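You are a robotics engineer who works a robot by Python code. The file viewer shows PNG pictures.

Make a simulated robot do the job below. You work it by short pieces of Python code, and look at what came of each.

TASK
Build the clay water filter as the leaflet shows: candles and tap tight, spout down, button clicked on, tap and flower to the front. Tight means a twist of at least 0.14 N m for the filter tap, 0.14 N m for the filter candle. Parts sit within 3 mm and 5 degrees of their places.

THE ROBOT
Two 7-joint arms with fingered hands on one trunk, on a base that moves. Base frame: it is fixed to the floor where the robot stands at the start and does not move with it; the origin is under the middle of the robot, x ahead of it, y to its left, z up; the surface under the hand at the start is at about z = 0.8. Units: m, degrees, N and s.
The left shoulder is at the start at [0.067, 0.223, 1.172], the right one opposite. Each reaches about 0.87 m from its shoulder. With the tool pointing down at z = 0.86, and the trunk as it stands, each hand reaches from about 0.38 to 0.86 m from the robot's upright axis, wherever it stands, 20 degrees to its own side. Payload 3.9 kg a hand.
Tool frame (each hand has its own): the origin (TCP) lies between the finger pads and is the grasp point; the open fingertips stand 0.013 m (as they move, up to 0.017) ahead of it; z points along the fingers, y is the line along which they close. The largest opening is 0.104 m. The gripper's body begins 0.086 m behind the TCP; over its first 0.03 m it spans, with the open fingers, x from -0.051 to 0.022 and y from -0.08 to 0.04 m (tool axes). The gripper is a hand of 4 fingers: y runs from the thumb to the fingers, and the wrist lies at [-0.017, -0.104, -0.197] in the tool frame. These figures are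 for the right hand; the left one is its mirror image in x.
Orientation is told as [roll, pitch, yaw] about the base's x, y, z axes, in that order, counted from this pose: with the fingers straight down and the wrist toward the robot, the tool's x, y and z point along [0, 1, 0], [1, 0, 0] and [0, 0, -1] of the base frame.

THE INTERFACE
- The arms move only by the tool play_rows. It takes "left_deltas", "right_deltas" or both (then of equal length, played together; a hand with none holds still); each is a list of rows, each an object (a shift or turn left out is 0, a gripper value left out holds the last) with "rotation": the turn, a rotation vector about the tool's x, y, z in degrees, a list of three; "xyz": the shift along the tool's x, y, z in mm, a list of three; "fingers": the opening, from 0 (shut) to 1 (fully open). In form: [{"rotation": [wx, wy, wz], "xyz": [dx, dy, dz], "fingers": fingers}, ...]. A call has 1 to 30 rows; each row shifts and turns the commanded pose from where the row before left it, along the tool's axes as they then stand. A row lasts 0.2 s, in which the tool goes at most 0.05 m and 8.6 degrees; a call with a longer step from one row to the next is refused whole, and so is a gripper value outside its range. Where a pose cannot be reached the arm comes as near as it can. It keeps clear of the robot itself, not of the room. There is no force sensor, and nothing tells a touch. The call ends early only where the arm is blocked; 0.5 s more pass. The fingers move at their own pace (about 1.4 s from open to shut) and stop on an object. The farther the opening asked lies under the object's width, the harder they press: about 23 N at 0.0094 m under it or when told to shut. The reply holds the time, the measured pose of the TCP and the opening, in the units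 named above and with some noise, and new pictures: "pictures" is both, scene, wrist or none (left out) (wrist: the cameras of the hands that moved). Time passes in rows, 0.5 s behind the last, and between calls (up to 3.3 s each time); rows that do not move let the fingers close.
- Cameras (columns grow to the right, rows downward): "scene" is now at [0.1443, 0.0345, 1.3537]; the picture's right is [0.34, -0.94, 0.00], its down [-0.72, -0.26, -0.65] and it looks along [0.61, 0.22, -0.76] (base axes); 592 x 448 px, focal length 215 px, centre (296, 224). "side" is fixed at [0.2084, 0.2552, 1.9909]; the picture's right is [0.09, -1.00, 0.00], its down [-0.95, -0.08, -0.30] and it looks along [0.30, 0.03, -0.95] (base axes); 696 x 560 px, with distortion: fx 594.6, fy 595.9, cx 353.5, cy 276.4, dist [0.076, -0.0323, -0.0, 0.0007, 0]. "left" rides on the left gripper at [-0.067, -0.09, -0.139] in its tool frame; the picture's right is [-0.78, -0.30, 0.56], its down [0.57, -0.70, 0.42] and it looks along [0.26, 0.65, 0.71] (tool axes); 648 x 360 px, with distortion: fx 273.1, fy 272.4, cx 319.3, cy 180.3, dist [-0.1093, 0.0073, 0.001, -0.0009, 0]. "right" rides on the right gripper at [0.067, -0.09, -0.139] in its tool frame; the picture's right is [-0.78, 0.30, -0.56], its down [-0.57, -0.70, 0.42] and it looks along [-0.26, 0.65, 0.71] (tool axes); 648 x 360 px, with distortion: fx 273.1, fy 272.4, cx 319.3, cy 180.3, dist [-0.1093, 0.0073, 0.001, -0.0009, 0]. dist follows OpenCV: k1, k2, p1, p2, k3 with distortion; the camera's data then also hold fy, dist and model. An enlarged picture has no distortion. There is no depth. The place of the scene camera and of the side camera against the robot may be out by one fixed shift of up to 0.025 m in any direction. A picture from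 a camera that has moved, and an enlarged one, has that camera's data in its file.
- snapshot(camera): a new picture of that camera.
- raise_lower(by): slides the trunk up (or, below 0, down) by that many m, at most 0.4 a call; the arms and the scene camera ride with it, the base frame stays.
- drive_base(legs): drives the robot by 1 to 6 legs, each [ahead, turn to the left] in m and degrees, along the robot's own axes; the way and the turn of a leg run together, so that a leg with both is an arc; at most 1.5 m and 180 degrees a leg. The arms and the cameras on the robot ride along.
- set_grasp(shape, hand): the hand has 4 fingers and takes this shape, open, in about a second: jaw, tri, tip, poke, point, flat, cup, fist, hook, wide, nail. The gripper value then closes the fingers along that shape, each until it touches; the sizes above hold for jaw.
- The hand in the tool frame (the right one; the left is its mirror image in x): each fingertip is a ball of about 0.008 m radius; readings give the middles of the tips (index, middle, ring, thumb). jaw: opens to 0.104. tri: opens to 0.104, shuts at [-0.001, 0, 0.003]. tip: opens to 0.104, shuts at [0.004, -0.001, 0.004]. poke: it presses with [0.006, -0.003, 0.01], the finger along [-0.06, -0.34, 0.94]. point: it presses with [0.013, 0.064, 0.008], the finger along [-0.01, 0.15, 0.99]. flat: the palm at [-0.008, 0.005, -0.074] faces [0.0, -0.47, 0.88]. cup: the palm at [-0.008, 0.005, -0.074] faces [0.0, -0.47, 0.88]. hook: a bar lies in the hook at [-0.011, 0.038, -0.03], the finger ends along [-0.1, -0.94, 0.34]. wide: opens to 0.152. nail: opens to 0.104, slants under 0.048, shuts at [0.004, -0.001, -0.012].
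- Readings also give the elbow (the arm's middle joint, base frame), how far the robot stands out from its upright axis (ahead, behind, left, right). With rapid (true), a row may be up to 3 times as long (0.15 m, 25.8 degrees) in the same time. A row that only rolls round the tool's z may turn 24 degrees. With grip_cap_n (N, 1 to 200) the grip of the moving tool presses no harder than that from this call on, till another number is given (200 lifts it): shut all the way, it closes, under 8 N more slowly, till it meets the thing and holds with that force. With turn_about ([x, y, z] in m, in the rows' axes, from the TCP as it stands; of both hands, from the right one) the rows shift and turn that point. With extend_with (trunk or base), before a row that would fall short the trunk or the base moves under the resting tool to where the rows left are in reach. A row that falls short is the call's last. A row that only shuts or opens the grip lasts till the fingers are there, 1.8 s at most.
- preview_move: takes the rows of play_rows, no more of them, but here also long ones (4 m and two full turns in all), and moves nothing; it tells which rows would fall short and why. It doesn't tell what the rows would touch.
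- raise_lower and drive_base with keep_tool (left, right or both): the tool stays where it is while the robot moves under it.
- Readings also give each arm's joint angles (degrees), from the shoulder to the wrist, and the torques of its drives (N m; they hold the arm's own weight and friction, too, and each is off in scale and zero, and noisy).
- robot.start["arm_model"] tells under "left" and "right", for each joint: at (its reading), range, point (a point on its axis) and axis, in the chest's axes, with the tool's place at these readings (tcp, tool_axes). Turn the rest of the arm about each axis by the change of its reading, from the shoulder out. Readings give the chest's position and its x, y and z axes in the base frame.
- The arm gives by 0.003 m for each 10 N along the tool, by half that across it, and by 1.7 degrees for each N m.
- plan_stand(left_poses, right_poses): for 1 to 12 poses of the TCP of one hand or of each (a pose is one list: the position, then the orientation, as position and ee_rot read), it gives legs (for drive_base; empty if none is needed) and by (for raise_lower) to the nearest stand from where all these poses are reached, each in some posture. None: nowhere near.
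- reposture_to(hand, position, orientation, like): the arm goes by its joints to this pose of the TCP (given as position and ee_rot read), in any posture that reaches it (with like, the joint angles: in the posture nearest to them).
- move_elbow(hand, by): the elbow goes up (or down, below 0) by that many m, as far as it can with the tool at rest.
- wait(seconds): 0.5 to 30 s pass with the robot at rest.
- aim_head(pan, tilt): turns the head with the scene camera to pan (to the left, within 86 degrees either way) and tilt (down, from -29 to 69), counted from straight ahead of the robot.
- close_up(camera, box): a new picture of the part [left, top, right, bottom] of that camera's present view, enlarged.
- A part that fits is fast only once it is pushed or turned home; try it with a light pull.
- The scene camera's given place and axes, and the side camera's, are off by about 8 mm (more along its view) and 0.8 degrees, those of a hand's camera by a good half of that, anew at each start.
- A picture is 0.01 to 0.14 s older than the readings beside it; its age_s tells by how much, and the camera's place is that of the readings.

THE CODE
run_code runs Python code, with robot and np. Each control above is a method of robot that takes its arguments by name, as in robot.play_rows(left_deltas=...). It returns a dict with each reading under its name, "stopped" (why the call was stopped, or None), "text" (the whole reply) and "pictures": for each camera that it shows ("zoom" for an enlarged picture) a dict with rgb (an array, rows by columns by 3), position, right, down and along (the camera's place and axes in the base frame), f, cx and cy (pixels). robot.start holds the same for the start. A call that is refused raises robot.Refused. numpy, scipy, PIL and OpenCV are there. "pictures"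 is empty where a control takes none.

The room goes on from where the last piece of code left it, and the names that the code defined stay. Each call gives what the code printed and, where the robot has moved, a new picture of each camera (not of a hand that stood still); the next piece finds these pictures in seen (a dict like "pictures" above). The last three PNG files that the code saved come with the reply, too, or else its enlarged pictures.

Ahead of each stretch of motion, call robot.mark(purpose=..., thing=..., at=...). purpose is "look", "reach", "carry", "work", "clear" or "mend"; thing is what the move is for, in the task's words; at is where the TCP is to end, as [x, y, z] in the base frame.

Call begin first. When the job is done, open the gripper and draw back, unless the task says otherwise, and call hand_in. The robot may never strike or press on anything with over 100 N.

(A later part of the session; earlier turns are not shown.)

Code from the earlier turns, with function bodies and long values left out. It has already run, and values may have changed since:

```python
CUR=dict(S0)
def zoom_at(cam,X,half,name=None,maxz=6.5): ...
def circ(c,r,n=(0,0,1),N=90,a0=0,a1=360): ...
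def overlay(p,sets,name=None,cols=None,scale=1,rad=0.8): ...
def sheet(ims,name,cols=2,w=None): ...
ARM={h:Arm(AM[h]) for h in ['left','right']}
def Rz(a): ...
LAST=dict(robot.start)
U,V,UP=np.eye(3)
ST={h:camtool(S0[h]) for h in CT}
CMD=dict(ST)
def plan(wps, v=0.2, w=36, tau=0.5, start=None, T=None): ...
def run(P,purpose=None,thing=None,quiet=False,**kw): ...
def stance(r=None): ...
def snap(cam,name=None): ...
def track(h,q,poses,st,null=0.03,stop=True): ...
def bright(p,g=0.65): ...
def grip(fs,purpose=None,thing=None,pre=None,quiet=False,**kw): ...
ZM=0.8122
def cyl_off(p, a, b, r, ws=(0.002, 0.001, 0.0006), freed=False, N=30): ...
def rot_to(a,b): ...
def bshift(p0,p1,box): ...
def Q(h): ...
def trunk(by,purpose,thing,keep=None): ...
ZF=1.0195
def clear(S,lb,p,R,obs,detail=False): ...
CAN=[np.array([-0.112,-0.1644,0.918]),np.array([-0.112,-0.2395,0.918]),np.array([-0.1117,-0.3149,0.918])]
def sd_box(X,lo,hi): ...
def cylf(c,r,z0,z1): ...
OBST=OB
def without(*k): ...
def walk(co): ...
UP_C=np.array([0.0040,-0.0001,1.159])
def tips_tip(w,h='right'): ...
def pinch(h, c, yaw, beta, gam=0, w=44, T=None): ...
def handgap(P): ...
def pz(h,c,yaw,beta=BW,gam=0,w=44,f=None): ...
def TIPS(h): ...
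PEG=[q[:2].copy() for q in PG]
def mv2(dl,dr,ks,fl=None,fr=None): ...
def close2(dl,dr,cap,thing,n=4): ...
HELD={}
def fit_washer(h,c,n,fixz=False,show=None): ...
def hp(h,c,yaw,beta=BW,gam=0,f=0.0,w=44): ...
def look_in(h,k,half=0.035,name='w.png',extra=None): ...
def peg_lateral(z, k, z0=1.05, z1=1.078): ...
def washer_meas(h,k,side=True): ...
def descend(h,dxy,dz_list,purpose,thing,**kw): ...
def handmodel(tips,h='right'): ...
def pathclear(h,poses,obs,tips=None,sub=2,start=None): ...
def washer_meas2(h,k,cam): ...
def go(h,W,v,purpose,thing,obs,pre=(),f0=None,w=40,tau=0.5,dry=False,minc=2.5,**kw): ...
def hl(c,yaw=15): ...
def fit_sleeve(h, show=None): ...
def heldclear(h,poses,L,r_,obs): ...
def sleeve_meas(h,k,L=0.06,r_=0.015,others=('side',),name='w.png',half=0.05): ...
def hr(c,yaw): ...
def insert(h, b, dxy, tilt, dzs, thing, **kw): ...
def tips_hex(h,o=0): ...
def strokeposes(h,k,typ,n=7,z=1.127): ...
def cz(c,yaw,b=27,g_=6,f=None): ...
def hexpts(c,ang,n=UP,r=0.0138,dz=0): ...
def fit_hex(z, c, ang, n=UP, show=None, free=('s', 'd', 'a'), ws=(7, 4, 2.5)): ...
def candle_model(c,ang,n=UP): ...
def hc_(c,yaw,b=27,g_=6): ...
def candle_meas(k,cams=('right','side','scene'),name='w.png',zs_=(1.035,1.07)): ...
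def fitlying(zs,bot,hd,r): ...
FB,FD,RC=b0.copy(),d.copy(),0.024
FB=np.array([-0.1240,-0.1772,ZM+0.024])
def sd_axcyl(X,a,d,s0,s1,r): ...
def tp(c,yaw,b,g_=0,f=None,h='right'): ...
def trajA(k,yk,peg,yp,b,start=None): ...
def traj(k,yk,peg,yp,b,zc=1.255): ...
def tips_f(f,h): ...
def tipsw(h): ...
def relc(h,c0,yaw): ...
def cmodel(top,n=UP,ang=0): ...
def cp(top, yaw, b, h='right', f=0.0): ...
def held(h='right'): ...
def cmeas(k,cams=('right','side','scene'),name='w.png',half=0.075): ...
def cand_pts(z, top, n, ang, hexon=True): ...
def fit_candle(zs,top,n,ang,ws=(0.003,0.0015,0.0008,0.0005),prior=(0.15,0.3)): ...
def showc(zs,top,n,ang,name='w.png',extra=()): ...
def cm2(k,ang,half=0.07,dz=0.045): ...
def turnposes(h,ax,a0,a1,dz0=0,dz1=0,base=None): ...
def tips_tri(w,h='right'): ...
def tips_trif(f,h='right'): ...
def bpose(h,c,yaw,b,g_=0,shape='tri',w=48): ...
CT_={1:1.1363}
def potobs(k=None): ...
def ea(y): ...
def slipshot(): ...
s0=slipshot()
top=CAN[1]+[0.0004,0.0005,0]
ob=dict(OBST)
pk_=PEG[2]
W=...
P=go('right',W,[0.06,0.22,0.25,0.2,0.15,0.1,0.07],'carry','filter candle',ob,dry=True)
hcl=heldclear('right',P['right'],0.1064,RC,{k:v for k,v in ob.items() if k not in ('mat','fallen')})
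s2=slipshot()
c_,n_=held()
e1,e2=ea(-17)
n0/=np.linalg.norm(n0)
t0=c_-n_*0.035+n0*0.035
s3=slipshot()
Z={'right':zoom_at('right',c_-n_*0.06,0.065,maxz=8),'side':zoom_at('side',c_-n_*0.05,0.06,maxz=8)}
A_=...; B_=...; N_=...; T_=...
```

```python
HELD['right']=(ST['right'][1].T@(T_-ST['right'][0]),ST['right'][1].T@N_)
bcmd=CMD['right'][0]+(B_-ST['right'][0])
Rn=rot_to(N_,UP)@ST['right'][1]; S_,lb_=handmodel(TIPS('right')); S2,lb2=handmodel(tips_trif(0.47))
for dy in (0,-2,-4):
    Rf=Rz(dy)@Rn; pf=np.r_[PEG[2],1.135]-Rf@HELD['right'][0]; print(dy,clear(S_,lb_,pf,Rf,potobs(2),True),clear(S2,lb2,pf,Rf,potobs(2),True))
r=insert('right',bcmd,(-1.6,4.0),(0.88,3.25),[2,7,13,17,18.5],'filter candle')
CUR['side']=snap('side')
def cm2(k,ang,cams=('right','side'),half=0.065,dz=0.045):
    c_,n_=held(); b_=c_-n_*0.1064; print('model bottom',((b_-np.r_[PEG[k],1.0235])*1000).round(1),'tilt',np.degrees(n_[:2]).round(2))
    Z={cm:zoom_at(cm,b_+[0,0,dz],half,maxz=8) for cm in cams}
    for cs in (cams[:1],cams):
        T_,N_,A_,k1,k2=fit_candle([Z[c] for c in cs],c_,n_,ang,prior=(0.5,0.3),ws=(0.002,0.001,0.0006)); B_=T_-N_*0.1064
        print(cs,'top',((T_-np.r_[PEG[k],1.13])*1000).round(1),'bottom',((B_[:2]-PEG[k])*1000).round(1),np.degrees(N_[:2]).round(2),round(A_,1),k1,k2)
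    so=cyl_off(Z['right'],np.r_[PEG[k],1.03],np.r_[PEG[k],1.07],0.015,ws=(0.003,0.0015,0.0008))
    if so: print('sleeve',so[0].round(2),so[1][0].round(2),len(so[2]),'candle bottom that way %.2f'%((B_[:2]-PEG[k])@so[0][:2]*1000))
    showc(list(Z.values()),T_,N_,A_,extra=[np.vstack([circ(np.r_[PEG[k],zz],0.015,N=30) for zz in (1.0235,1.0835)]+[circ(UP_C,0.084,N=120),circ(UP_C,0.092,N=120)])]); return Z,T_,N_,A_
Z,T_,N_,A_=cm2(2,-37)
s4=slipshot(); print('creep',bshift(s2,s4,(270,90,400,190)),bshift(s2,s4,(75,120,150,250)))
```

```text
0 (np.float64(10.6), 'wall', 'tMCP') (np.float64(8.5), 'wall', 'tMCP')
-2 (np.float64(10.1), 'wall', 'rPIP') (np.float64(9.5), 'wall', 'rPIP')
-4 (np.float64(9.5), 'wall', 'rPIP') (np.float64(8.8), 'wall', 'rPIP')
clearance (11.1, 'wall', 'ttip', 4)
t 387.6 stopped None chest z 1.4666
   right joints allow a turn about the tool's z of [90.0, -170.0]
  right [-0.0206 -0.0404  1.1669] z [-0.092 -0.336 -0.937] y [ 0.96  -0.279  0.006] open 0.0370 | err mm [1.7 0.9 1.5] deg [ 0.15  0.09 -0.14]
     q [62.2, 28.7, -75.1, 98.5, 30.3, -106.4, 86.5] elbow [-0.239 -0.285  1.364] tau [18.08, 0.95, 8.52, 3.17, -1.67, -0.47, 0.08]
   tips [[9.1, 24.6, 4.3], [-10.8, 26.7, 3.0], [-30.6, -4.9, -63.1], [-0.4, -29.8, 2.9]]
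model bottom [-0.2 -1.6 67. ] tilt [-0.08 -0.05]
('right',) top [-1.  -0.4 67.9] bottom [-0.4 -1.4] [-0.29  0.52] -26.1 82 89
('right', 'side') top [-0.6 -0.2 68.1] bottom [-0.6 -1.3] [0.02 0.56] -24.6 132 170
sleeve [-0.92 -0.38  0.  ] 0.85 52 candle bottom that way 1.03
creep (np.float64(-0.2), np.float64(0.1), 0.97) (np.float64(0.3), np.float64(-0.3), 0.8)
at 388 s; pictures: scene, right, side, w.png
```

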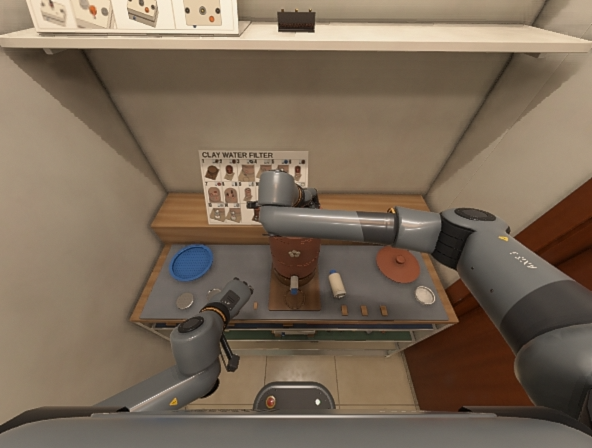

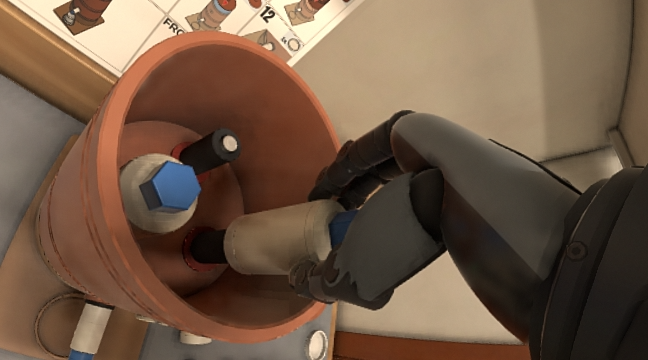

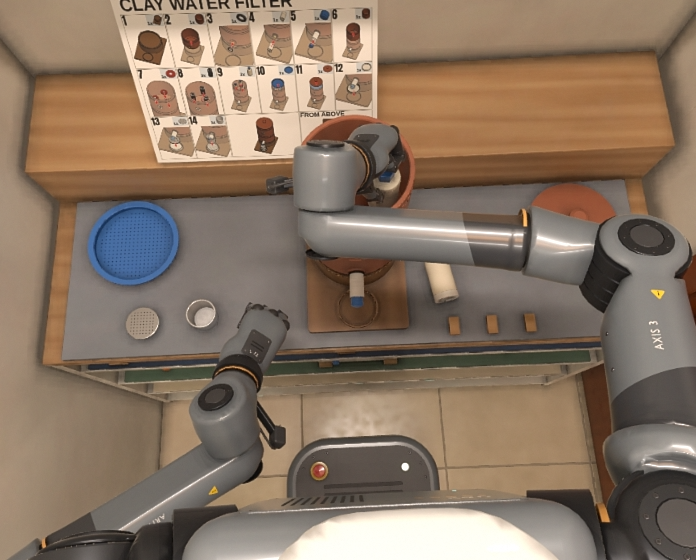

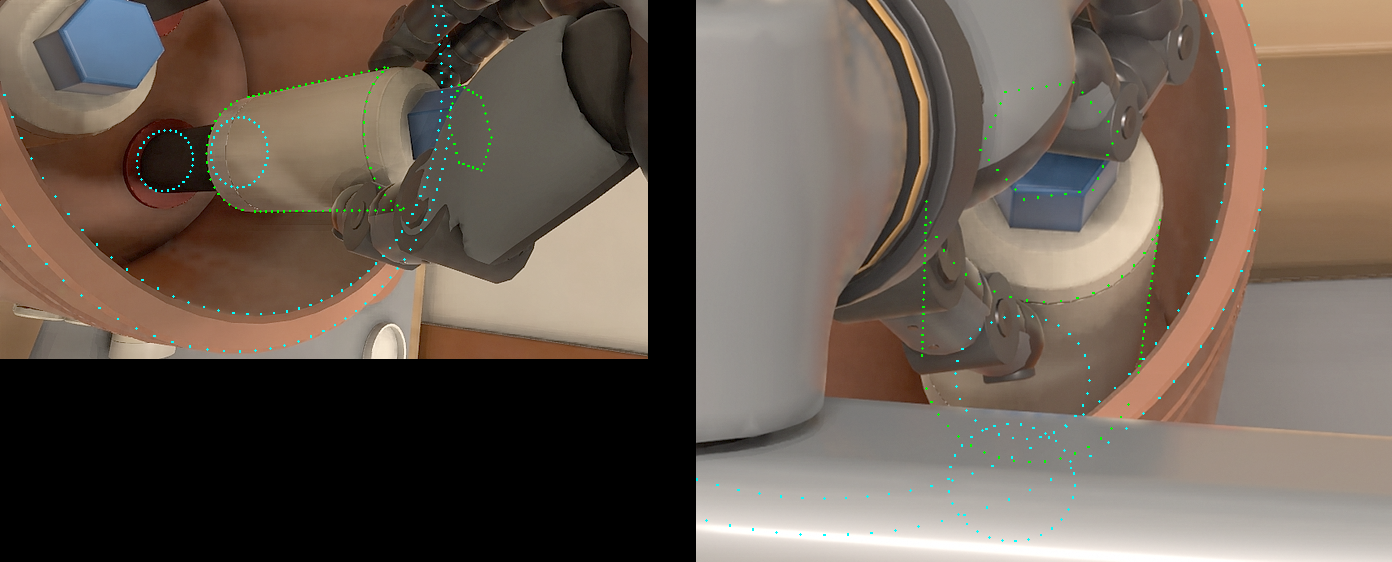

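```python
tq0=np.array(LAST['right_joint torques'])
B_=T_-N_*0.1064; bcmd=CMD['right'][0]+(B_-ST['right'][0])
r=insert('right',bcmd,(0.0,0.9),(0,0.35),[1.5,4,7,11,15,20],'filter candle')
s5=slipshot(); b1=bshift(s4,s5,(270,90,400,190)); b2=bshift(s4,s5,(95,120,170,250)); print(b1,b2,'dtau',(np.array(LAST['right_joint torques'])-tq0).round(2))
c_,n_=held(); dz=(c_[2]-1.13)*1000; err=(ST['right'][0]-CMD['right'][0])[2]*1000; print('model top',((c_-np.r_[PEG[2],1.13])*1000).round(1))
if abs(b1[0])<2 and abs(b1[1])<2 and err<3:
    D=dz-5.3; r=descend('right',(0,0),[D*k for k in (0.08,0.25,0.43,0.6,0.74,0.85,0.92,0.97,1.0)],'carry','filter candle')
    s6=slipshot(); print(bshift(s5,s6,(270,90,400,190)),'dtau',(np.array(LAST['right_joint torques'])-tq0).round(2))
    c_,n_=held(); print('model top',((c_-np.r_[PEG[2],1.13])*1000).round(1))
CUR['side']=snap('side'); Z,T_,N_,A_=cm2(2,-37,dz=0.06)
```

```text
clearance (9.2, 'wall', 'tIP', 5)
t 389.1 stopped None chest z 1.4666
   right joints allow a turn about the tool's z of [90.0, -160.0]
  right [-0.0208 -0.0386  1.1465] z [-0.093 -0.328 -0.94 ] y [ 0.96  -0.282  0.003] open 0.0372 | err mm [1.4 2.2 1.1] deg [ 0.27  0.1  -0.29]
     q [60.7, 27.9, -76.3, 96.8, 28.9, -104.2, 87.2] elbow [-0.244 -0.283  1.356] tau [18.21, 2.16, 9.08, 3.86, -1.91, -0.59, 0.1]
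   tips [[9.1, 24.6, 4.3], [-11.3, 25.1, 2.4], [-29.5, -3.5, -63.6], [1.0, -30.9, 3.2]]
(np.float64(-3.1), np.float64(2.7), 0.98) (np.int64(40), np.int64(-7), 0.7745632529258728) dtau [ 0.13  1.21  0.56  0.69 -0.24 -0.12  0.02]
model top [-0.6 -0.2 46.5]
model bottom [-0.5  0.8 46.6] tilt [-0.06 -0.52]
('right',) top [-2.6  2.1 47.4] bottom [0. 0.] [-1.39  1.12] -27.3 82 93
('right', 'side') top [-1.6  1.3 47. ] bottom [-0.1 -0.1] [-0.83  0.74] -26.0 125 169
sleeve [-0.93 -0.38  0.  ] 0.66 19 candle bottom that way 0.10
at 389 s; pictures: scene, right, side, w.png
```

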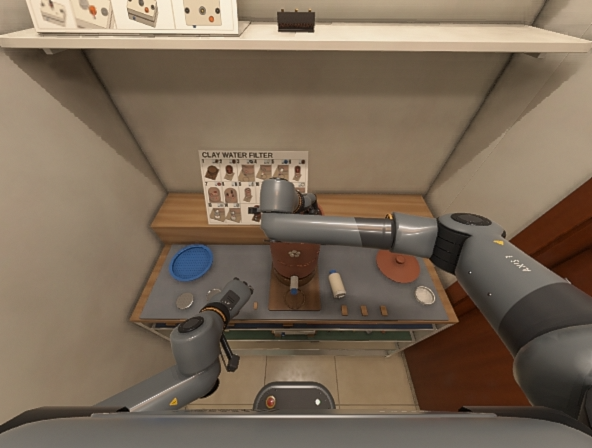

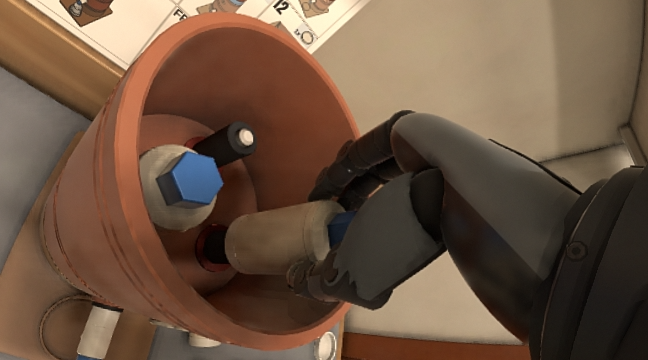

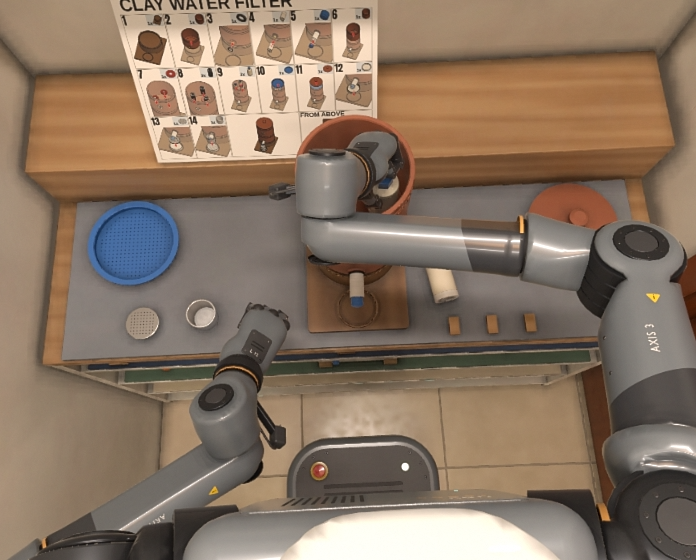

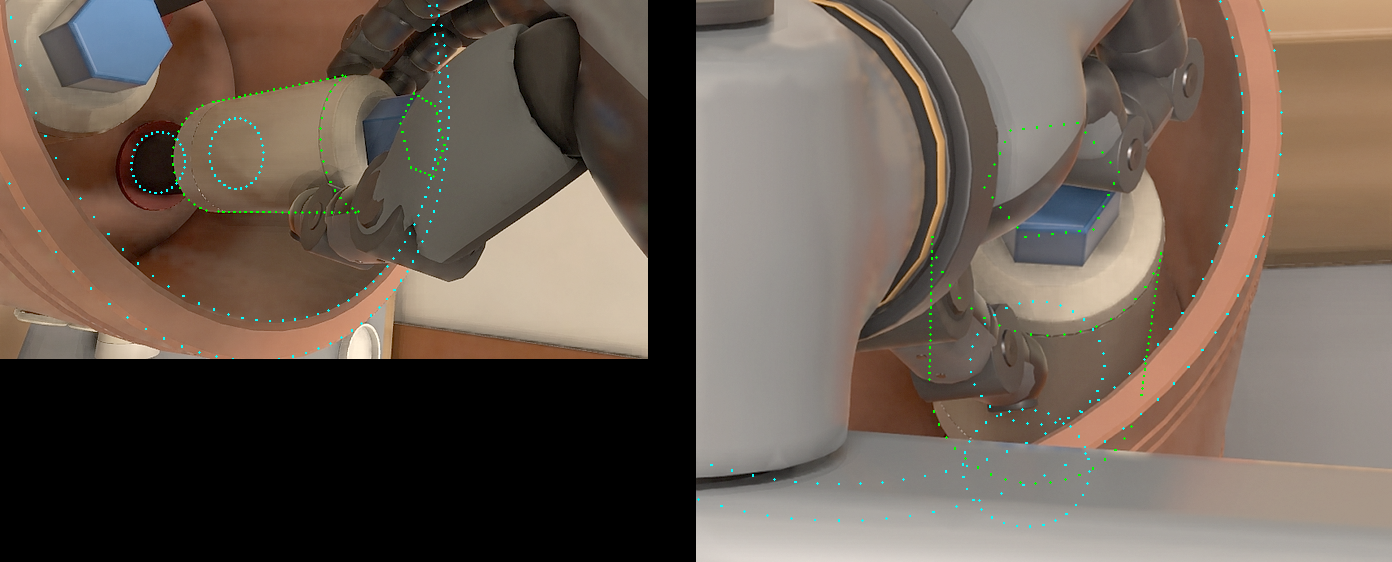

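```python
D=47.0-5.3; r=descend('right',(0.7,-0.8),[D*k for k in (0.08,0.25,0.43,0.6,0.74,0.85,0.92,0.97,1.0)],'carry','filter candle')
s6=slipshot(); print(bshift(s5,s6,(270,90,400,190)),'dtau',(np.array(LAST['right_joint torques'])-tq0).round(2))
CUR['side']=snap('side'); Z,T_,N_,A_=cm2(2,-37,dz=0.06)
```

```text
clearance (7.9, 'wall', 'rPIP', 4)
t 391.1 stopped None chest z 1.4675
   right joints allow a turn about the tool's z of [80.0, -150.0]
  right [-0.0201 -0.0402  1.1068] z [-0.093 -0.329 -0.94 ] y [ 0.96  -0.28   0.003] open 0.0358 | err mm [1.5 1.4 3. ] deg [ 0.24  0.14 -0.2 ]
     q [58.7, 26.2, -79.7, 92.3, 26.7, -99.7, 89.0] elbow [-0.248 -0.278  1.342] tau [16.43, 1.5, 7.59, 2.11, -1.64, -0.47, 0.03]
   tips [[9.2, 24.0, 4.2], [-10.8, 24.7, 4.5], [-29.5, -3.5, -63.6], [-0.1, -30.9, 3.4]]
(np.float64(2.3), np.float64(0.6), 0.96) dtau [-1.65  0.55 -0.93 -1.06  0.03  0.   -0.05]
model bottom [ 0.2 -0.8  6.8] tilt [-0.03 -0.5 ]
('right',) top [-1.3 -0.8  7.1] bottom [-0.3 -2.1] [-0.51  0.67] -29.0 65 77
('right', 'side') top [-1.  -1.4  6.7] bottom [-0.8 -0.9] [-0.11 -0.25] -32.7 106 154
sleeve [-0.93 -0.38  0.  ] -2.15 22 candle bottom that way 1.08
at 391 s; pictures: scene, right, side, w.png
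```

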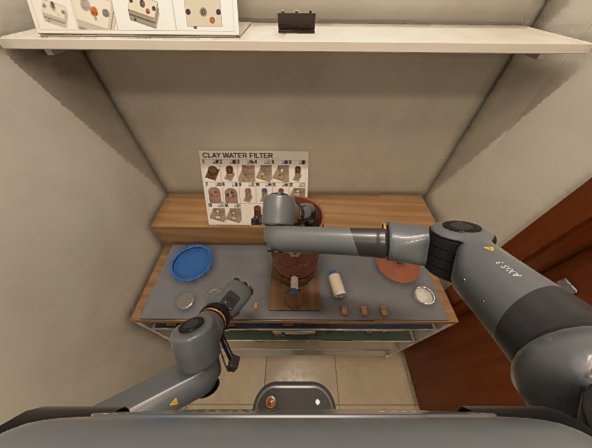

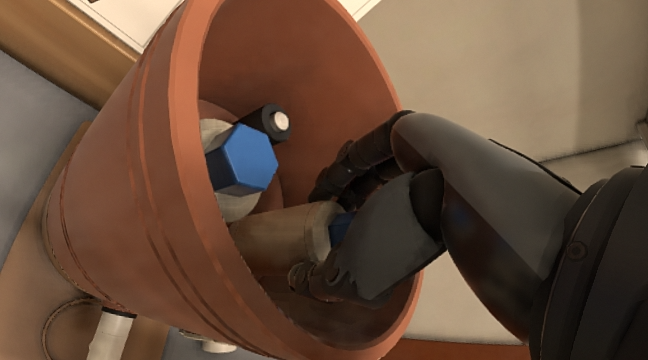

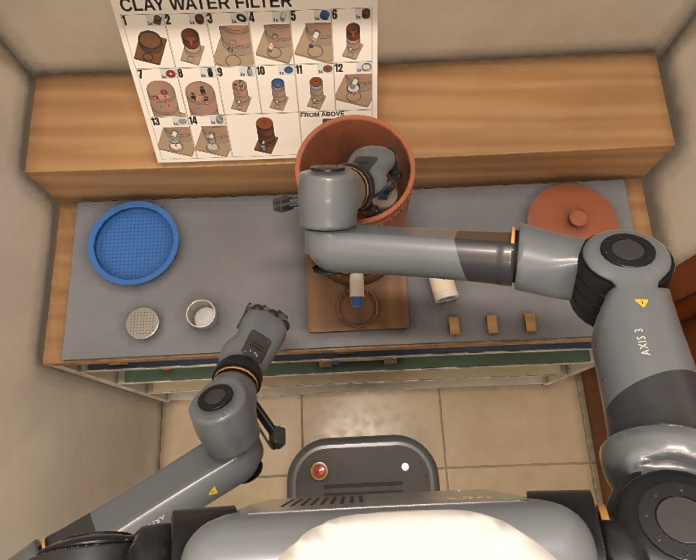

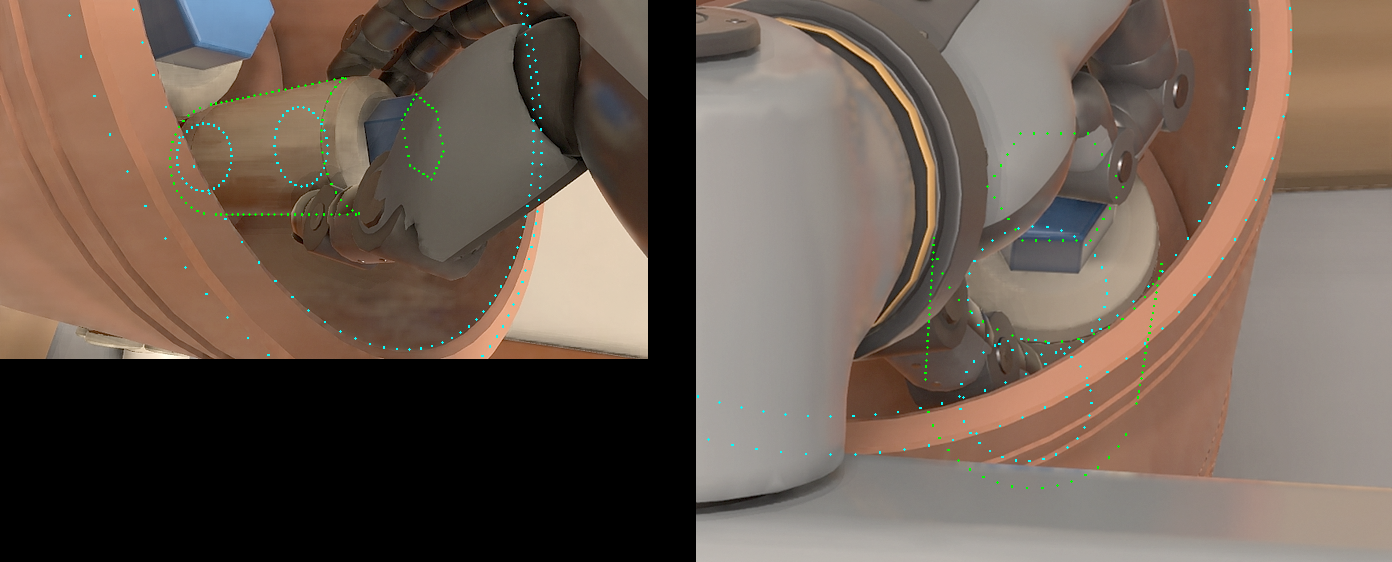

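```python
CT_[2]=1.1365
ob=dict(OBST); ob.pop('fallen'); ob['fhex']=lambda X:sd_axcyl(X,FB,FD,0.08,0.1064,0.0145); ob['fbody']=lambda X:sd_axcyl(X,FB,FD,0.0,0.088,0.022)
st_=stance()
for b0 in (-28,-20,-10):
    for g_ in (0,-8,-15):
        p,R=bpose('right',FB+FD*0.070,100.4,b0,g_); S_,lb_=handmodel(tips_trif(0.58)); 
        print(b0,g_,[(k,float(clear(S_,lb_,p,R,{k:ob[k]},True)[0]),clear(S_,lb_,p,R,{k:ob[k]},True)[2]) for k in ('shelf','wall','stand','plate','mat','fhex')])
p0,R0_=CMD['right']
for b0,dtr in ((-25,0),(-25,-0.1),(-25,-0.15),(-10,0),(-10,-0.08),(0,0)):
  for ys in (100,60):
    g=FB+FD*0.07; stp=np.array([-0.09,-0.22,ZM+0.07])
    W=[(p0+[0,0,0.1],R0_),tp([-0.07,-0.2,1.15],50,10),tp(g+[0,0,0.08],100.4,b0,-8),tp(g,100.4,b0,-8),tp(g+[0,-0.02,0.05],100,b0+20,-5),tp(stp+[0,0,0.03],ys,b0+90),tp(stp,ys,b0+90),tp(stp,ys,30)]
    st2=(st_[0],st_[1],st_[2],st_[3]+dtr); PP=plan({'right':W},v=0.25)['right']; o=track('right',Q('right'),PP,st2,stop=False)
    i=int(np.argmin([np.linalg.norm(q[0]-W[3][0]) for q in PP])); j=int(np.argmax([q[1][:,2][2] for q in PP]))
    print(b0,dtr,ys,'err %.4f'%max(x[1] for x in o),'margin %.1f'%min(ARM['right'].margin(x[0]) for x in o),'grasp',np.degrees(o[i][0]).round(0),'stand',np.degrees(o[j][0]).round(0),o[j][2].round(2))
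```

```text
-28 0 [('shelf', 15.8, 'wrist'), ('wall', 14.7, 'm1'), ('stand', 9.8, 'mPIP'), ('plate', 7.1, 'mDIP'), ('mat', 12.1, 'mtip'), ('fhex', 7.2, 'r2')]
-28 -8 [('shelf', 2.4, 'wrist'), ('wall', 16.7, 'mPIP'), ('stand', 13.6, 'mPIP'), ('plate', 13.0, 'mDIP'), ('mat', 10.3, 'ttip'), ('fhex', 7.2, 'r2')]
-28 -15 [('shelf', -8.4, 'wrist'), ('wall', 17.3, 'mPIP'), ('stand', 17.8, 'mPIP'), ('plate', 19.2, 'mDIP'), ('mat', 5.6, 'ttip'), ('fhex', 7.2, 'r2')]
-20 0 [('shelf', 42.7, 'wrist'), ('wall', 16.5, 'm1'), ('stand', 12.0, 'mPIP'), ('plate', 9.3, 'mDIP'), ('mat', 13.4, 'mtip'), ('fhex', 9.9, 'r2')]
-20 -8 [('shelf', 29.4, 'wrist'), ('wall', 16.4, 'mPIP'), ('stand', 16.2, 'mPIP'), ('plate', 15.4, 'mDIP'), ('mat', 10.2, 'ttip'), ('fhex', 9.9, 'r2')]
-20 -15 [('shelf', 18.1, 'wrist'), ('wall', 19.1, 'mPIP'), ('stand', 20.8, 'mPIP'), ('plate', 20.9, 'mtip'), ('mat', 5.6, 'ttip'), ('fhex', 9.9, 'r2')]
-10 0 [('shelf', 75.5, 'wrist'), ('wall', 17.4, 'mPIP'), ('stand', 15.4, 'mPIP'), ('plate', 11.6, 'mDIP'), ('mat', 15.1, 'mtip'), ('fhex', 15.1, 'r2')]
-10 -8 [('shelf', 62.7, 'wrist'), ('wall', 18.9, 'mPIP'), ('stand', 20.1, 'mPIP'), ('plate', 18.4, 'mtip'), ('mat', 10.2, 'ttip'), ('fhex', 15.1, 'r2')]
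-10 -15 [('shelf', 51.6, 'wrist'), ('wall', 23.1, 'mPIP'), ('stand', 25.0, 'mPIP'), ('plate', 22.2, 'mtip'), ('mat', 5.6, 'ttip'), ('fhex', 15.1, 'r2')]
-25 0 100 err 1.1111 margin 1.7 grasp [  52.    9.  -39.    5.   90.  -79. -109.] stand [   2.  -10.   43.   61. -118.   76.  -14.] [-0.49 -0.2   1.18]
-25 0 60 err 0.1571 margin 1.7 grasp [  45.   14.  -45.   23.   96.  -84. -101.] stand [-19.   5. -18.  83.  -2.   3. -71.] [-0.59 -0.24  1.19]
-25 -0.1 100 err 0.6523 margin 1.7 grasp [  57.   13.  -38.   11.   92.  -91. -101.] stand [  17.   70.  -55.   97. -162.  -23. -170.] [-0.44 -0.49  1.26]
-25 -0.1 60 err 0.8096 margin 1.7 grasp [  55.   14.  -38.   14.   92.  -90. -101.] stand [  -3.   55.  -36.  121. -162.   36. -170.] [-0.5  -0.45  1.19]
-25 -0.15 100 err 0.0048 margin 1.7 grasp [ 55.  29. -60.  39. 117. -87. -88.] stand [  -8.   62.  -24.  115.  115.  -21. -143.] [-0.52 -0.48  1.17]
-25 -0.15 60 err 0.0048 margin 1.7 grasp [ 54.  32. -61.  44. 117. -85. -87.] stand [-21.  31. -29. 109. -41. -18. -10.] [-0.6  -0.36  1.07]
-10 0 100 err 0.1010 margin 1.7 grasp [  46.   14.  -39.   17.   95.  -75. -115.] stand [  -6.    4.   17.   72.   93.  -67. -170.] [-0.52 -0.26  1.18]
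-10 0 60 err 1.1397 margin 1.7 grasp [  50.   10.  -37.    6.   95.  -74. -121.] stand [ -16.  -21.   22.   86.   91.  -37. -170.] [-0.56 -0.13  1.2 ]
-10 -0.08 100 err 0.0339 margin 1.7 grasp [ 45.  34. -60.  49. 115. -69. -98.] stand [ -16.   17.    2.   94.  103.  -53. -170.] [-0.57 -0.31  1.12]
-10 -0.08 60 err 0.0000 margin 2.5 grasp [ 44.  36. -60.  53. 114. -67. -98.] stand [-26.  -3. -13.  89. -24.  14. -67.] [-0.62 -0.2   1.11]
0 0 100 err 0.1681 margin 1.7 grasp [  43.   17.  -41.   23.  100.  -68. -118.] stand [   1.   -2.   33.   61.   90.  -79. -170.] [-0.49 -0.23  1.18]
0 0 60 err 0.0043 margin 9.2 grasp [  43.   16.  -39.   21.   99.  -68. -121.] stand [ -11.    9.  -28.   65.   28.   38. -108.] [-0.55 -0.26  1.18]
at 391 s; pictures: none, as the robot has not moved
```

```python
g=FB+FD*0.07; res=[]
for b0,dtr in ((-22,-0.16),(-22,-0.22)):
  st2=(st_[0],st_[1],st_[2],st_[3]+dtr)
  W0=[tp([-0.07,-0.2,1.15+dtr],50,10),tp(g+[0,0,0.08],100.4,b0,-8),tp(g,100.4,b0,-8)]
  s_={'right':(p0+[0,0,0.1+dtr],R0_)}
  o0=track('right',Q('right'),plan({'right':W0},v=0.25,start=s_)['right'],st2,stop=False); qg=o0[-1][0]; print(b0,dtr,np.degrees(qg).round(0),max(x[1] for x in o0).round(4))
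  for xy in ((-0.06,-0.22),(-0.02,-0.27),(0.04,-0.25)):
    for ys in (140,120,100,80,60,30):
        stp=np.r_[xy,ZM+0.07]
        W=[tp(g+[0,-0.02,0.05],100,b0+20,-5),tp(stp+[0,0,0.03],ys,b0+90),tp(stp,ys,b0+90)]; PP=plan({'right':W},v=0.25,start={'right':W0[-1][:2]})['right']; o=track('right',qg,PP,st2,stop=False)
        PP2=plan({'right':[tp(stp,ys,30)]},v=0.25,start={'right':W[-1][:2]})['right']; o2=track('right',o[-1][0],PP2,st2,stop=False)
        qs=np.degrees([x[0] for x in o+o2]); 
        print('  ',xy,ys,'err %.3f'%max(x[1] for x in o+o2),'mg %.0f'%min(ARM['right'].margin(x[0]) for x in o+o2),'maxstep %.0f'%np.abs(np.diff(qs,axis=0)).max(),np.degrees(o[-1][0]).round(0),o[-1][2].round(2),np.degrees(o2[-1][0]).round(0))
```

```text
-22 -0.16 [ 59.  19. -57.  20. 113. -92. -95.] 0.0011
   (-0.06, -0.22) 140 err 0.011 mg 2 maxstep 17 [  13.   40.  -12.   74.  115.  -85. -170.] [-0.42 -0.4   1.1 ] [  25.   45.  -26.   83.   98.  -88. -132.]
   (-0.06, -0.22) 120 err 0.000 mg 5 maxstep 17 [   1.   49.  -17.   92.  124.  -56. -167.] [-0.48 -0.44  1.11] [  20.   56.  -32.   95.  102.  -64. -116.]
   (-0.06, -0.22) 100 err 0.000 mg 17 maxstep 17 [  -9.   50.  -18.  106.  115.  -28. -155.] [-0.53 -0.44  1.11] [ 17.  65. -40. 107.  95. -41. -93.]
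   (-0.06, -0.22) 80 err 0.000 mg 27 maxstep 22 [-15.  39. -30. 106.   2.   0. -53.] [-0.57 -0.4   1.08] [ 22.  72. -59. 114.  53. -18. -37.]
   (-0.06, -0.22) 60 err 0.000 mg 27 maxstep 24 [-20.  15. -20.  99. -57.  -6. -10.] [-0.6  -0.29  1.03] [  8.  61. -47. 115.  17. -32.  -4.]
   (-0.06, -0.22) 30 err 0.000 mg 27 maxstep 22 [ 13.  39. -64.  95. -48. -73.  33.] [-0.44 -0.38  1.08] [  9.  49. -49. 112.  -7. -57.  29.]
   (-0.02, -0.27) 140 err 0.035 mg 2 maxstep 17 [  25.   34.   -2.   53.  104.  -99. -170.] [-0.36 -0.37  1.11] [  31.   37.  -17.   65.   89.  -99. -141.]
   (-0.02, -0.27) 120 err 0.000 mg 2 maxstep 17 [  10.   47.  -15.   77.  124.  -65. -170.] [-0.44 -0.43  1.11] [  25.   52.  -29.   80.  104.  -73. -124.]
   (-0.02, -0.27) 100 err 0.000 mg 13 maxstep 17 [  -3.   48.  -14.   95.  120.  -38. -159.] [-0.5  -0.44  1.11] [  19.   60.  -33.   94.  101.  -50. -104.]
   (-0.02, -0.27) 80 err 0.000 mg 27 maxstep 20 [ -7.  48. -32. 101.  24.   3. -64.] [-0.53 -0.43  1.1 ] [ 39.  76. -72. 106.  88. -13. -63.]
   (-0.02, -0.27) 60 err 0.000 mg 27 maxstep 23 [-14.  20. -18.  95. -36.  -6. -23.] [-0.56 -0.32  1.04] [ 15.  65. -49. 107.  30. -25. -10.]
   (-0.02, -0.27) 30 err 0.000 mg 27 maxstep 20 [ 13.  42. -57.  91. -46. -63.  34.] [-0.44 -0.4   1.08] [ 12.  52. -45. 106.   1. -49.  25.]
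   (0.04, -0.25) 140 err 0.092 mg 2 maxstep 17 [  41.   28.    4.   31.   92. -100. -170.] [-0.27 -0.32  1.17] [  53.   26.  -17.   28.   80.  -98. -155.]
   (0.04, -0.25) 120 err 0.001 mg 2 maxstep 17 [  22.   41.  -17.   63.  120.  -68. -170.] [-0.38 -0.4   1.11] [  38.   42.  -32.   62.  101.  -76. -128.]
   (0.04, -0.25) 100 err 0.000 mg 15 maxstep 17 [   9.   44.  -19.   84.  117.  -38. -157.] [-0.44 -0.42  1.1 ] [  31.   52.  -37.   80.  100.  -54. -105.]
   (0.04, -0.25) 80 err 0.000 mg 27 maxstep 21 [  5.  44. -36.  92.  27.   1. -64.] [-0.47 -0.42  1.09] [ 47.  66. -73.  93.  96. -18. -70.]
   (0.04, -0.25) 60 err 0.000 mg 27 maxstep 21 [ -3.  18. -20.  85. -36.  -8. -22.] [-0.5  -0.31  1.03] [ 27.  58. -54.  97.  37. -26. -15.]
   (0.04, -0.25) 30 err 0.000 mg 27 maxstep 19 [ 23.  36. -60.  79. -42. -61.  34.] [-0.39 -0.36  1.08] [ 22.  45. -47.  94.   5. -49.  21.]
-22 -0.22 [ 58.  38. -66.  52. 125. -87. -81.] 0.0
   (-0.06, -0.22) 140 err 0.000 mg 4 maxstep 12 [  14.   53.  -18.   85.  128.  -78. -168.] [-0.43 -0.45  1.08] [  29.   55.  -31.   91.  108.  -85. -127.]
   (-0.06, -0.22) 120 err 0.000 mg 11 maxstep 12 [   0.   58.  -16.  102.  128.  -52. -161.] [-0.49 -0.47  1.09] [  22.   64.  -32.  103.  108.  -64. -110.]
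   (-0.06, -0.22) 100 err 0.000 mg 22 maxstep 14 [  -8.   61.  -19.  117.  116.  -22. -145.] [-0.52 -0.48  1.1 ] [ 22.  74. -41. 114. 101. -39. -88.]
   (-0.06, -0.22) 80 err 0.000 mg 19 maxstep 25 [-16.  46. -28. 115.  -6.  -5. -39.] [-0.57 -0.42  1.04] [ 30.  82. -63. 122.  56. -18. -31.]
   (-0.06, -0.22) 60 err 0.000 mg 19 maxstep 24 [-12.  43. -35. 111. -53. -26.  11.] [-0.55 -0.41  1.02] [ 13.  70. -47. 123.  22. -35.   2.]
   (-0.06, -0.22) 30 err 0.000 mg 18 maxstep 20 [ 22.  48. -71. 107. -37. -82.  32.] [-0.4  -0.41  1.06] [ 17.  59. -52. 122.   2. -63.  33.]
   (-0.02, -0.27) 140 err 0.005 mg 2 maxstep 12 [  23.   47.  -14.   66.  123.  -90. -170.] [-0.38 -0.42  1.08] [  35.   51.  -28.   74.  105.  -94. -135.]
   (-0.02, -0.27) 120 err 0.000 mg 9 maxstep 12 [   8.   55.  -14.   88.  129.  -62. -163.] [-0.45 -0.46  1.08] [  27.   59.  -28.   88.  109.  -73. -118.]
   (-0.02, -0.27) 100 err 0.000 mg 20 maxstep 12 [  -3.   59.  -14.  105.  123.  -32. -152.] [-0.5  -0.47  1.09] [ 22.  69. -34. 101. 107. -50. -98.]
   (-0.02, -0.27) 80 err 0.000 mg 23 maxstep 23 [ -9.  53. -28. 110.  15.  -2. -50.] [-0.53 -0.45  1.06] [ 46.  84. -75. 113.  90. -15. -59.]
   (-0.02, -0.27) 60 err 0.000 mg 23 maxstep 23 [-11.  38. -25. 105. -40. -17.  -3.] [-0.55 -0.39  1.01] [ 20.  75. -51. 116.  34. -27.  -5.]
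   (-0.02, -0.27) 30 err 0.000 mg 22 maxstep 19 [ 21.  52. -65. 103. -35. -72.  33.] [-0.41 -0.43  1.07] [ 19.  64. -50. 115.   9. -54.  30.]
   (0.04, -0.25) 140 err 0.018 mg 2 maxstep 12 [  37.   37.  -13.   46.  113.  -95. -170.] [-0.31 -0.37  1.09] [  48.   38.  -27.   51.   96.  -98. -141.]
   (0.04, -0.25) 120 err 0.000 mg 10 maxstep 12 [  20.   49.  -18.   76.  124.  -64. -162.] [-0.4  -0.43  1.07] [  39.   50.  -33.   72.  106.  -77. -120.]
   (0.04, -0.25) 100 err 0.000 mg 24 maxstep 12 [   9.   54.  -21.   95.  119.  -32. -148.] [-0.45 -0.45  1.08] [ 34.  60. -39.  88. 105. -53. -99.]
   (0.04, -0.25) 80 err 0.000 mg 30 maxstep 22 [  3.  50. -33. 101.  19.  -4. -51.] [-0.47 -0.44  1.05] [ 51.  73. -74. 101.  95. -21. -63.]
   (0.04, -0.25) 60 err 0.000 mg 28 maxstep 21 [  1.  36. -30.  96. -35. -19.  -5.] [-0.48 -0.38  1.  ] [ 31.  66. -55. 105.  42. -30. -11.]
   (0.04, -0.25) 30 err 0.000 mg 27 maxstep 18 [ 30.  45. -67.  92. -30. -69.  32.] [-0.36 -0.4   1.07] [ 29.  55. -52. 103.  13. -54.  25.]
at 391 s; pictures: none, as the robot has not moved
```

```python
DTR=-0.19; g=FB+FD*0.070; B0,G0=-20,-8
S_,lb_=handmodel(TIPS('left'),'left'); print('left after sinking',clear(S_,lb_,CMD['left'][0]+[0,0,DTR],CMD['left'][1],OBST,True))
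r=grip({'right':0.48},'clear','filter candle',pre={'right':[0,0,0.0015]})
assert TIPS('right')[3,1]<-32.5 and TIPS('right')[0,1]>30
ob=dict(OBST); ob.update(potobs()); ob['body2']=cylf(PEG[2],0.020,ZF,1.117)
p0,R0_=CMD['right']
W=[(p0+[0,0,0.045],R0_,0.48),(p0+[0,0,0.09],R0_,0.5),tp([-0.05,-0.12,1.215],25,8,f=0.56),tp(g+[-0.005,-0.04,0.35],75,-10,-4,f=0.58),tp(g+[0,-0.005,0.065-DTR],100.4,B0,G0,f=0.58)]
P=go('right',W,[0.08,0.15,0.22,0.22,0.15],'mend','filter candle',ob,w=42,dry=True)
print(pathclear('right',[(P['right'][-1][0]+[0,0,DTR*k],P['right'][-1][1],0.58) for k in np.linspace(0,1,12)],ob,start=P['right'][-1]))
```

```text
left after sinking (np.float64(34.6), 'mat', 'itip')
t 392.8 stopped None chest z 1.4674
   right joints allow a turn about the tool's z of [80.0, -150.0]
  right [-0.0195 -0.0397  1.1063] z [-0.092 -0.327 -0.94 ] y [ 0.96  -0.281  0.004] open 0.0504 | err mm [2.  1.9 1. ] deg [ 0.35  0.06 -0.25]
     q [58.7, 26.4, -79.8, 92.5, 26.6, -99.7, 89.0] elbow [-0.247 -0.278  1.342] tau [18.08, 1.52, 7.26, 3.31, -1.55, -0.54, 0.09]
   tips right [[9.8, 33.0, 4.2], [-10.9, 32.9, 4.1], [-29.9, -7.4, -55.1], [-0.3, -33.9, 2.9]]
22 every row is in reach (5.3, 'body2', 'mtip', 0)
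   r 0 [  59.   26.  -80.   92.   27. -100.   89.] e 0.0000 elbow [-0.25 -0.28  1.34]
   r 8 [ 59.  56. -72. 123.  33. -82.  69.] e 0.0000 elbow [-0.28 -0.41  1.41]
   r 16 [ 54.  76. -61. 104. 121. -54. -45.] e 0.0000 elbow [-0.35 -0.47  1.46]
   r 21 [ 56.  44. -61.  63. 123. -86. -76.] e 0.0000 elbow [-0.27 -0.37  1.38]
right worst err 0.0000 margin 9.49
not run
(18.9, 'wall', 'mPIP', 0)
at 393 s; pictures: scene, right, side
```

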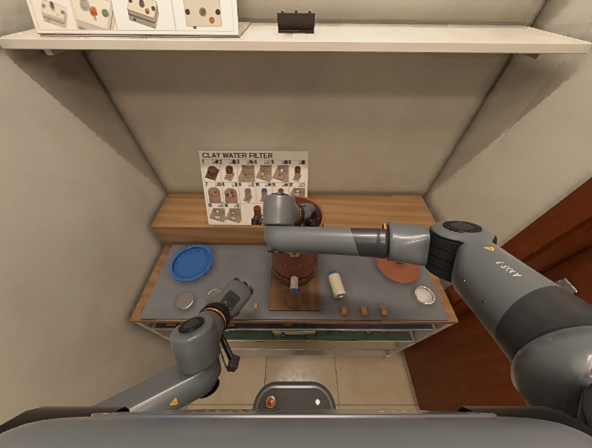

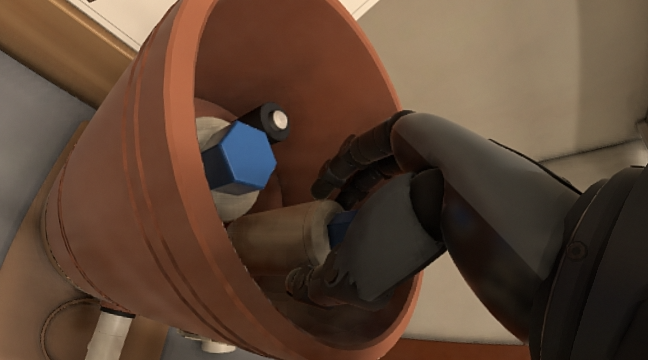

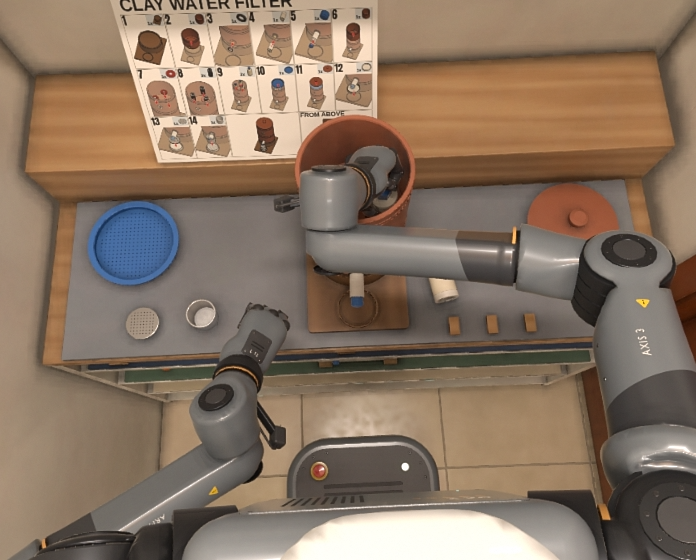

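```python
run(P,'mend','filter candle')
r=trunk(DTR,'mend','filter candle')
CUR['side']=snap('side')
zr=zoom_at('right',g+FD*-0.01,0.065,maxz=8); zs=zoom_at('side',g,0.075,maxz=8); zc_=zoom_at('scene',g,0.075,maxz=8)
for z in (zr,zs,zc_):
    o=cyl_off(z,FB+FD*0.015,FB+FD*0.075,RC,ws=(0.003,0.0015,0.0007),freed=True)
    if o: print(z['cam'],o[0].round(2),o[1].round(2),len(o[2]))
relc('right',g,100.4)
zp=zoom_at('side',np.r_[UP_C[:2],1.125],0.09,maxz=8)
sheet([overlay(bright(z,0.7),[cmodel(FB+FD*0.1064,FD)[-120:],tipsw('right')],rad=1.2) for z in (zr,zs,zc_)]+[overlay(bright(zp,0.7),[cmodel(np.r_[PEG[k],1.1363],ang=a)[:120] for k,a in ((1,-16),(2,-37))])],'w.png')
```

```text
t 397.7 stopped None chest z 1.4681
   right joints allow a turn about the tool's z of [250.0, -30.0]
  right [-0.0544 -0.1695  1.0956] z [-0.363  0.09  -0.927] y [-0.179  0.97   0.164] open 0.0596 | err mm [ 0.1 -0.3  1.1] deg [ 0.27  0.01 -0.18]
     q [54.4, 44.4, -57.2, 63.6, 121.2, -87.4, -74.9] elbow [-0.275 -0.368  1.368] tau [19.47, 6.3, 7.04, 3.33, 0.2, -0.3, 0.17]
t 400.6 stopped None chest z 1.2781
  left [-0.2188  0.1653  0.8601] z [ 0.343  0.306 -0.888] y [ 0.809 -0.576  0.114] open 0.0324 | err mm [0.3 0.1 0.3] deg [ 0.18 -0.25  0.3 ]
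     q [-16.6, 54.6, -52.2, 130.5, -34.0, -51.9, 40.5] elbow [-0.575  0.443  1.093] tau [2.86, 3.57, 2.41, 7.72, -0.98, 0.29, 0.23]
  right [-0.0544 -0.1677  0.9075] z [-0.361  0.09  -0.928] y [-0.177  0.971  0.163] open 0.0596 | err mm [0.1 1.4 3. ] deg [ 0.25 -0.08 -0.34]
     q [54.6, 44.6, -57.8, 63.8, 121.7, -87.0, -74.9] elbow [-0.272 -0.368  1.183] tau [19.77, 4.95, 7.01, 2.32, 0.11, -0.27, 0.02]
right [ 0.16 -0.86 -0.49] [-1.73 -2.23] 58
side [ 0.18 -0.96  0.21] [-0.18 -0.24] 60
scene [ 0.17 -0.92  0.35] [-0.04  0.07] 60
    i along 33.3 across 10.2 up 77.7  radial 34.8
    m along 34.2 across -9.2 up 69.9  radial 35.5
    r along -16.4 across -46.4 up 111.3  radial 49.2
    t along -40.1 across 1.1 up 61.8  radial 40.1
at 401 s; pictures: scene, right, left, side, w.png
```

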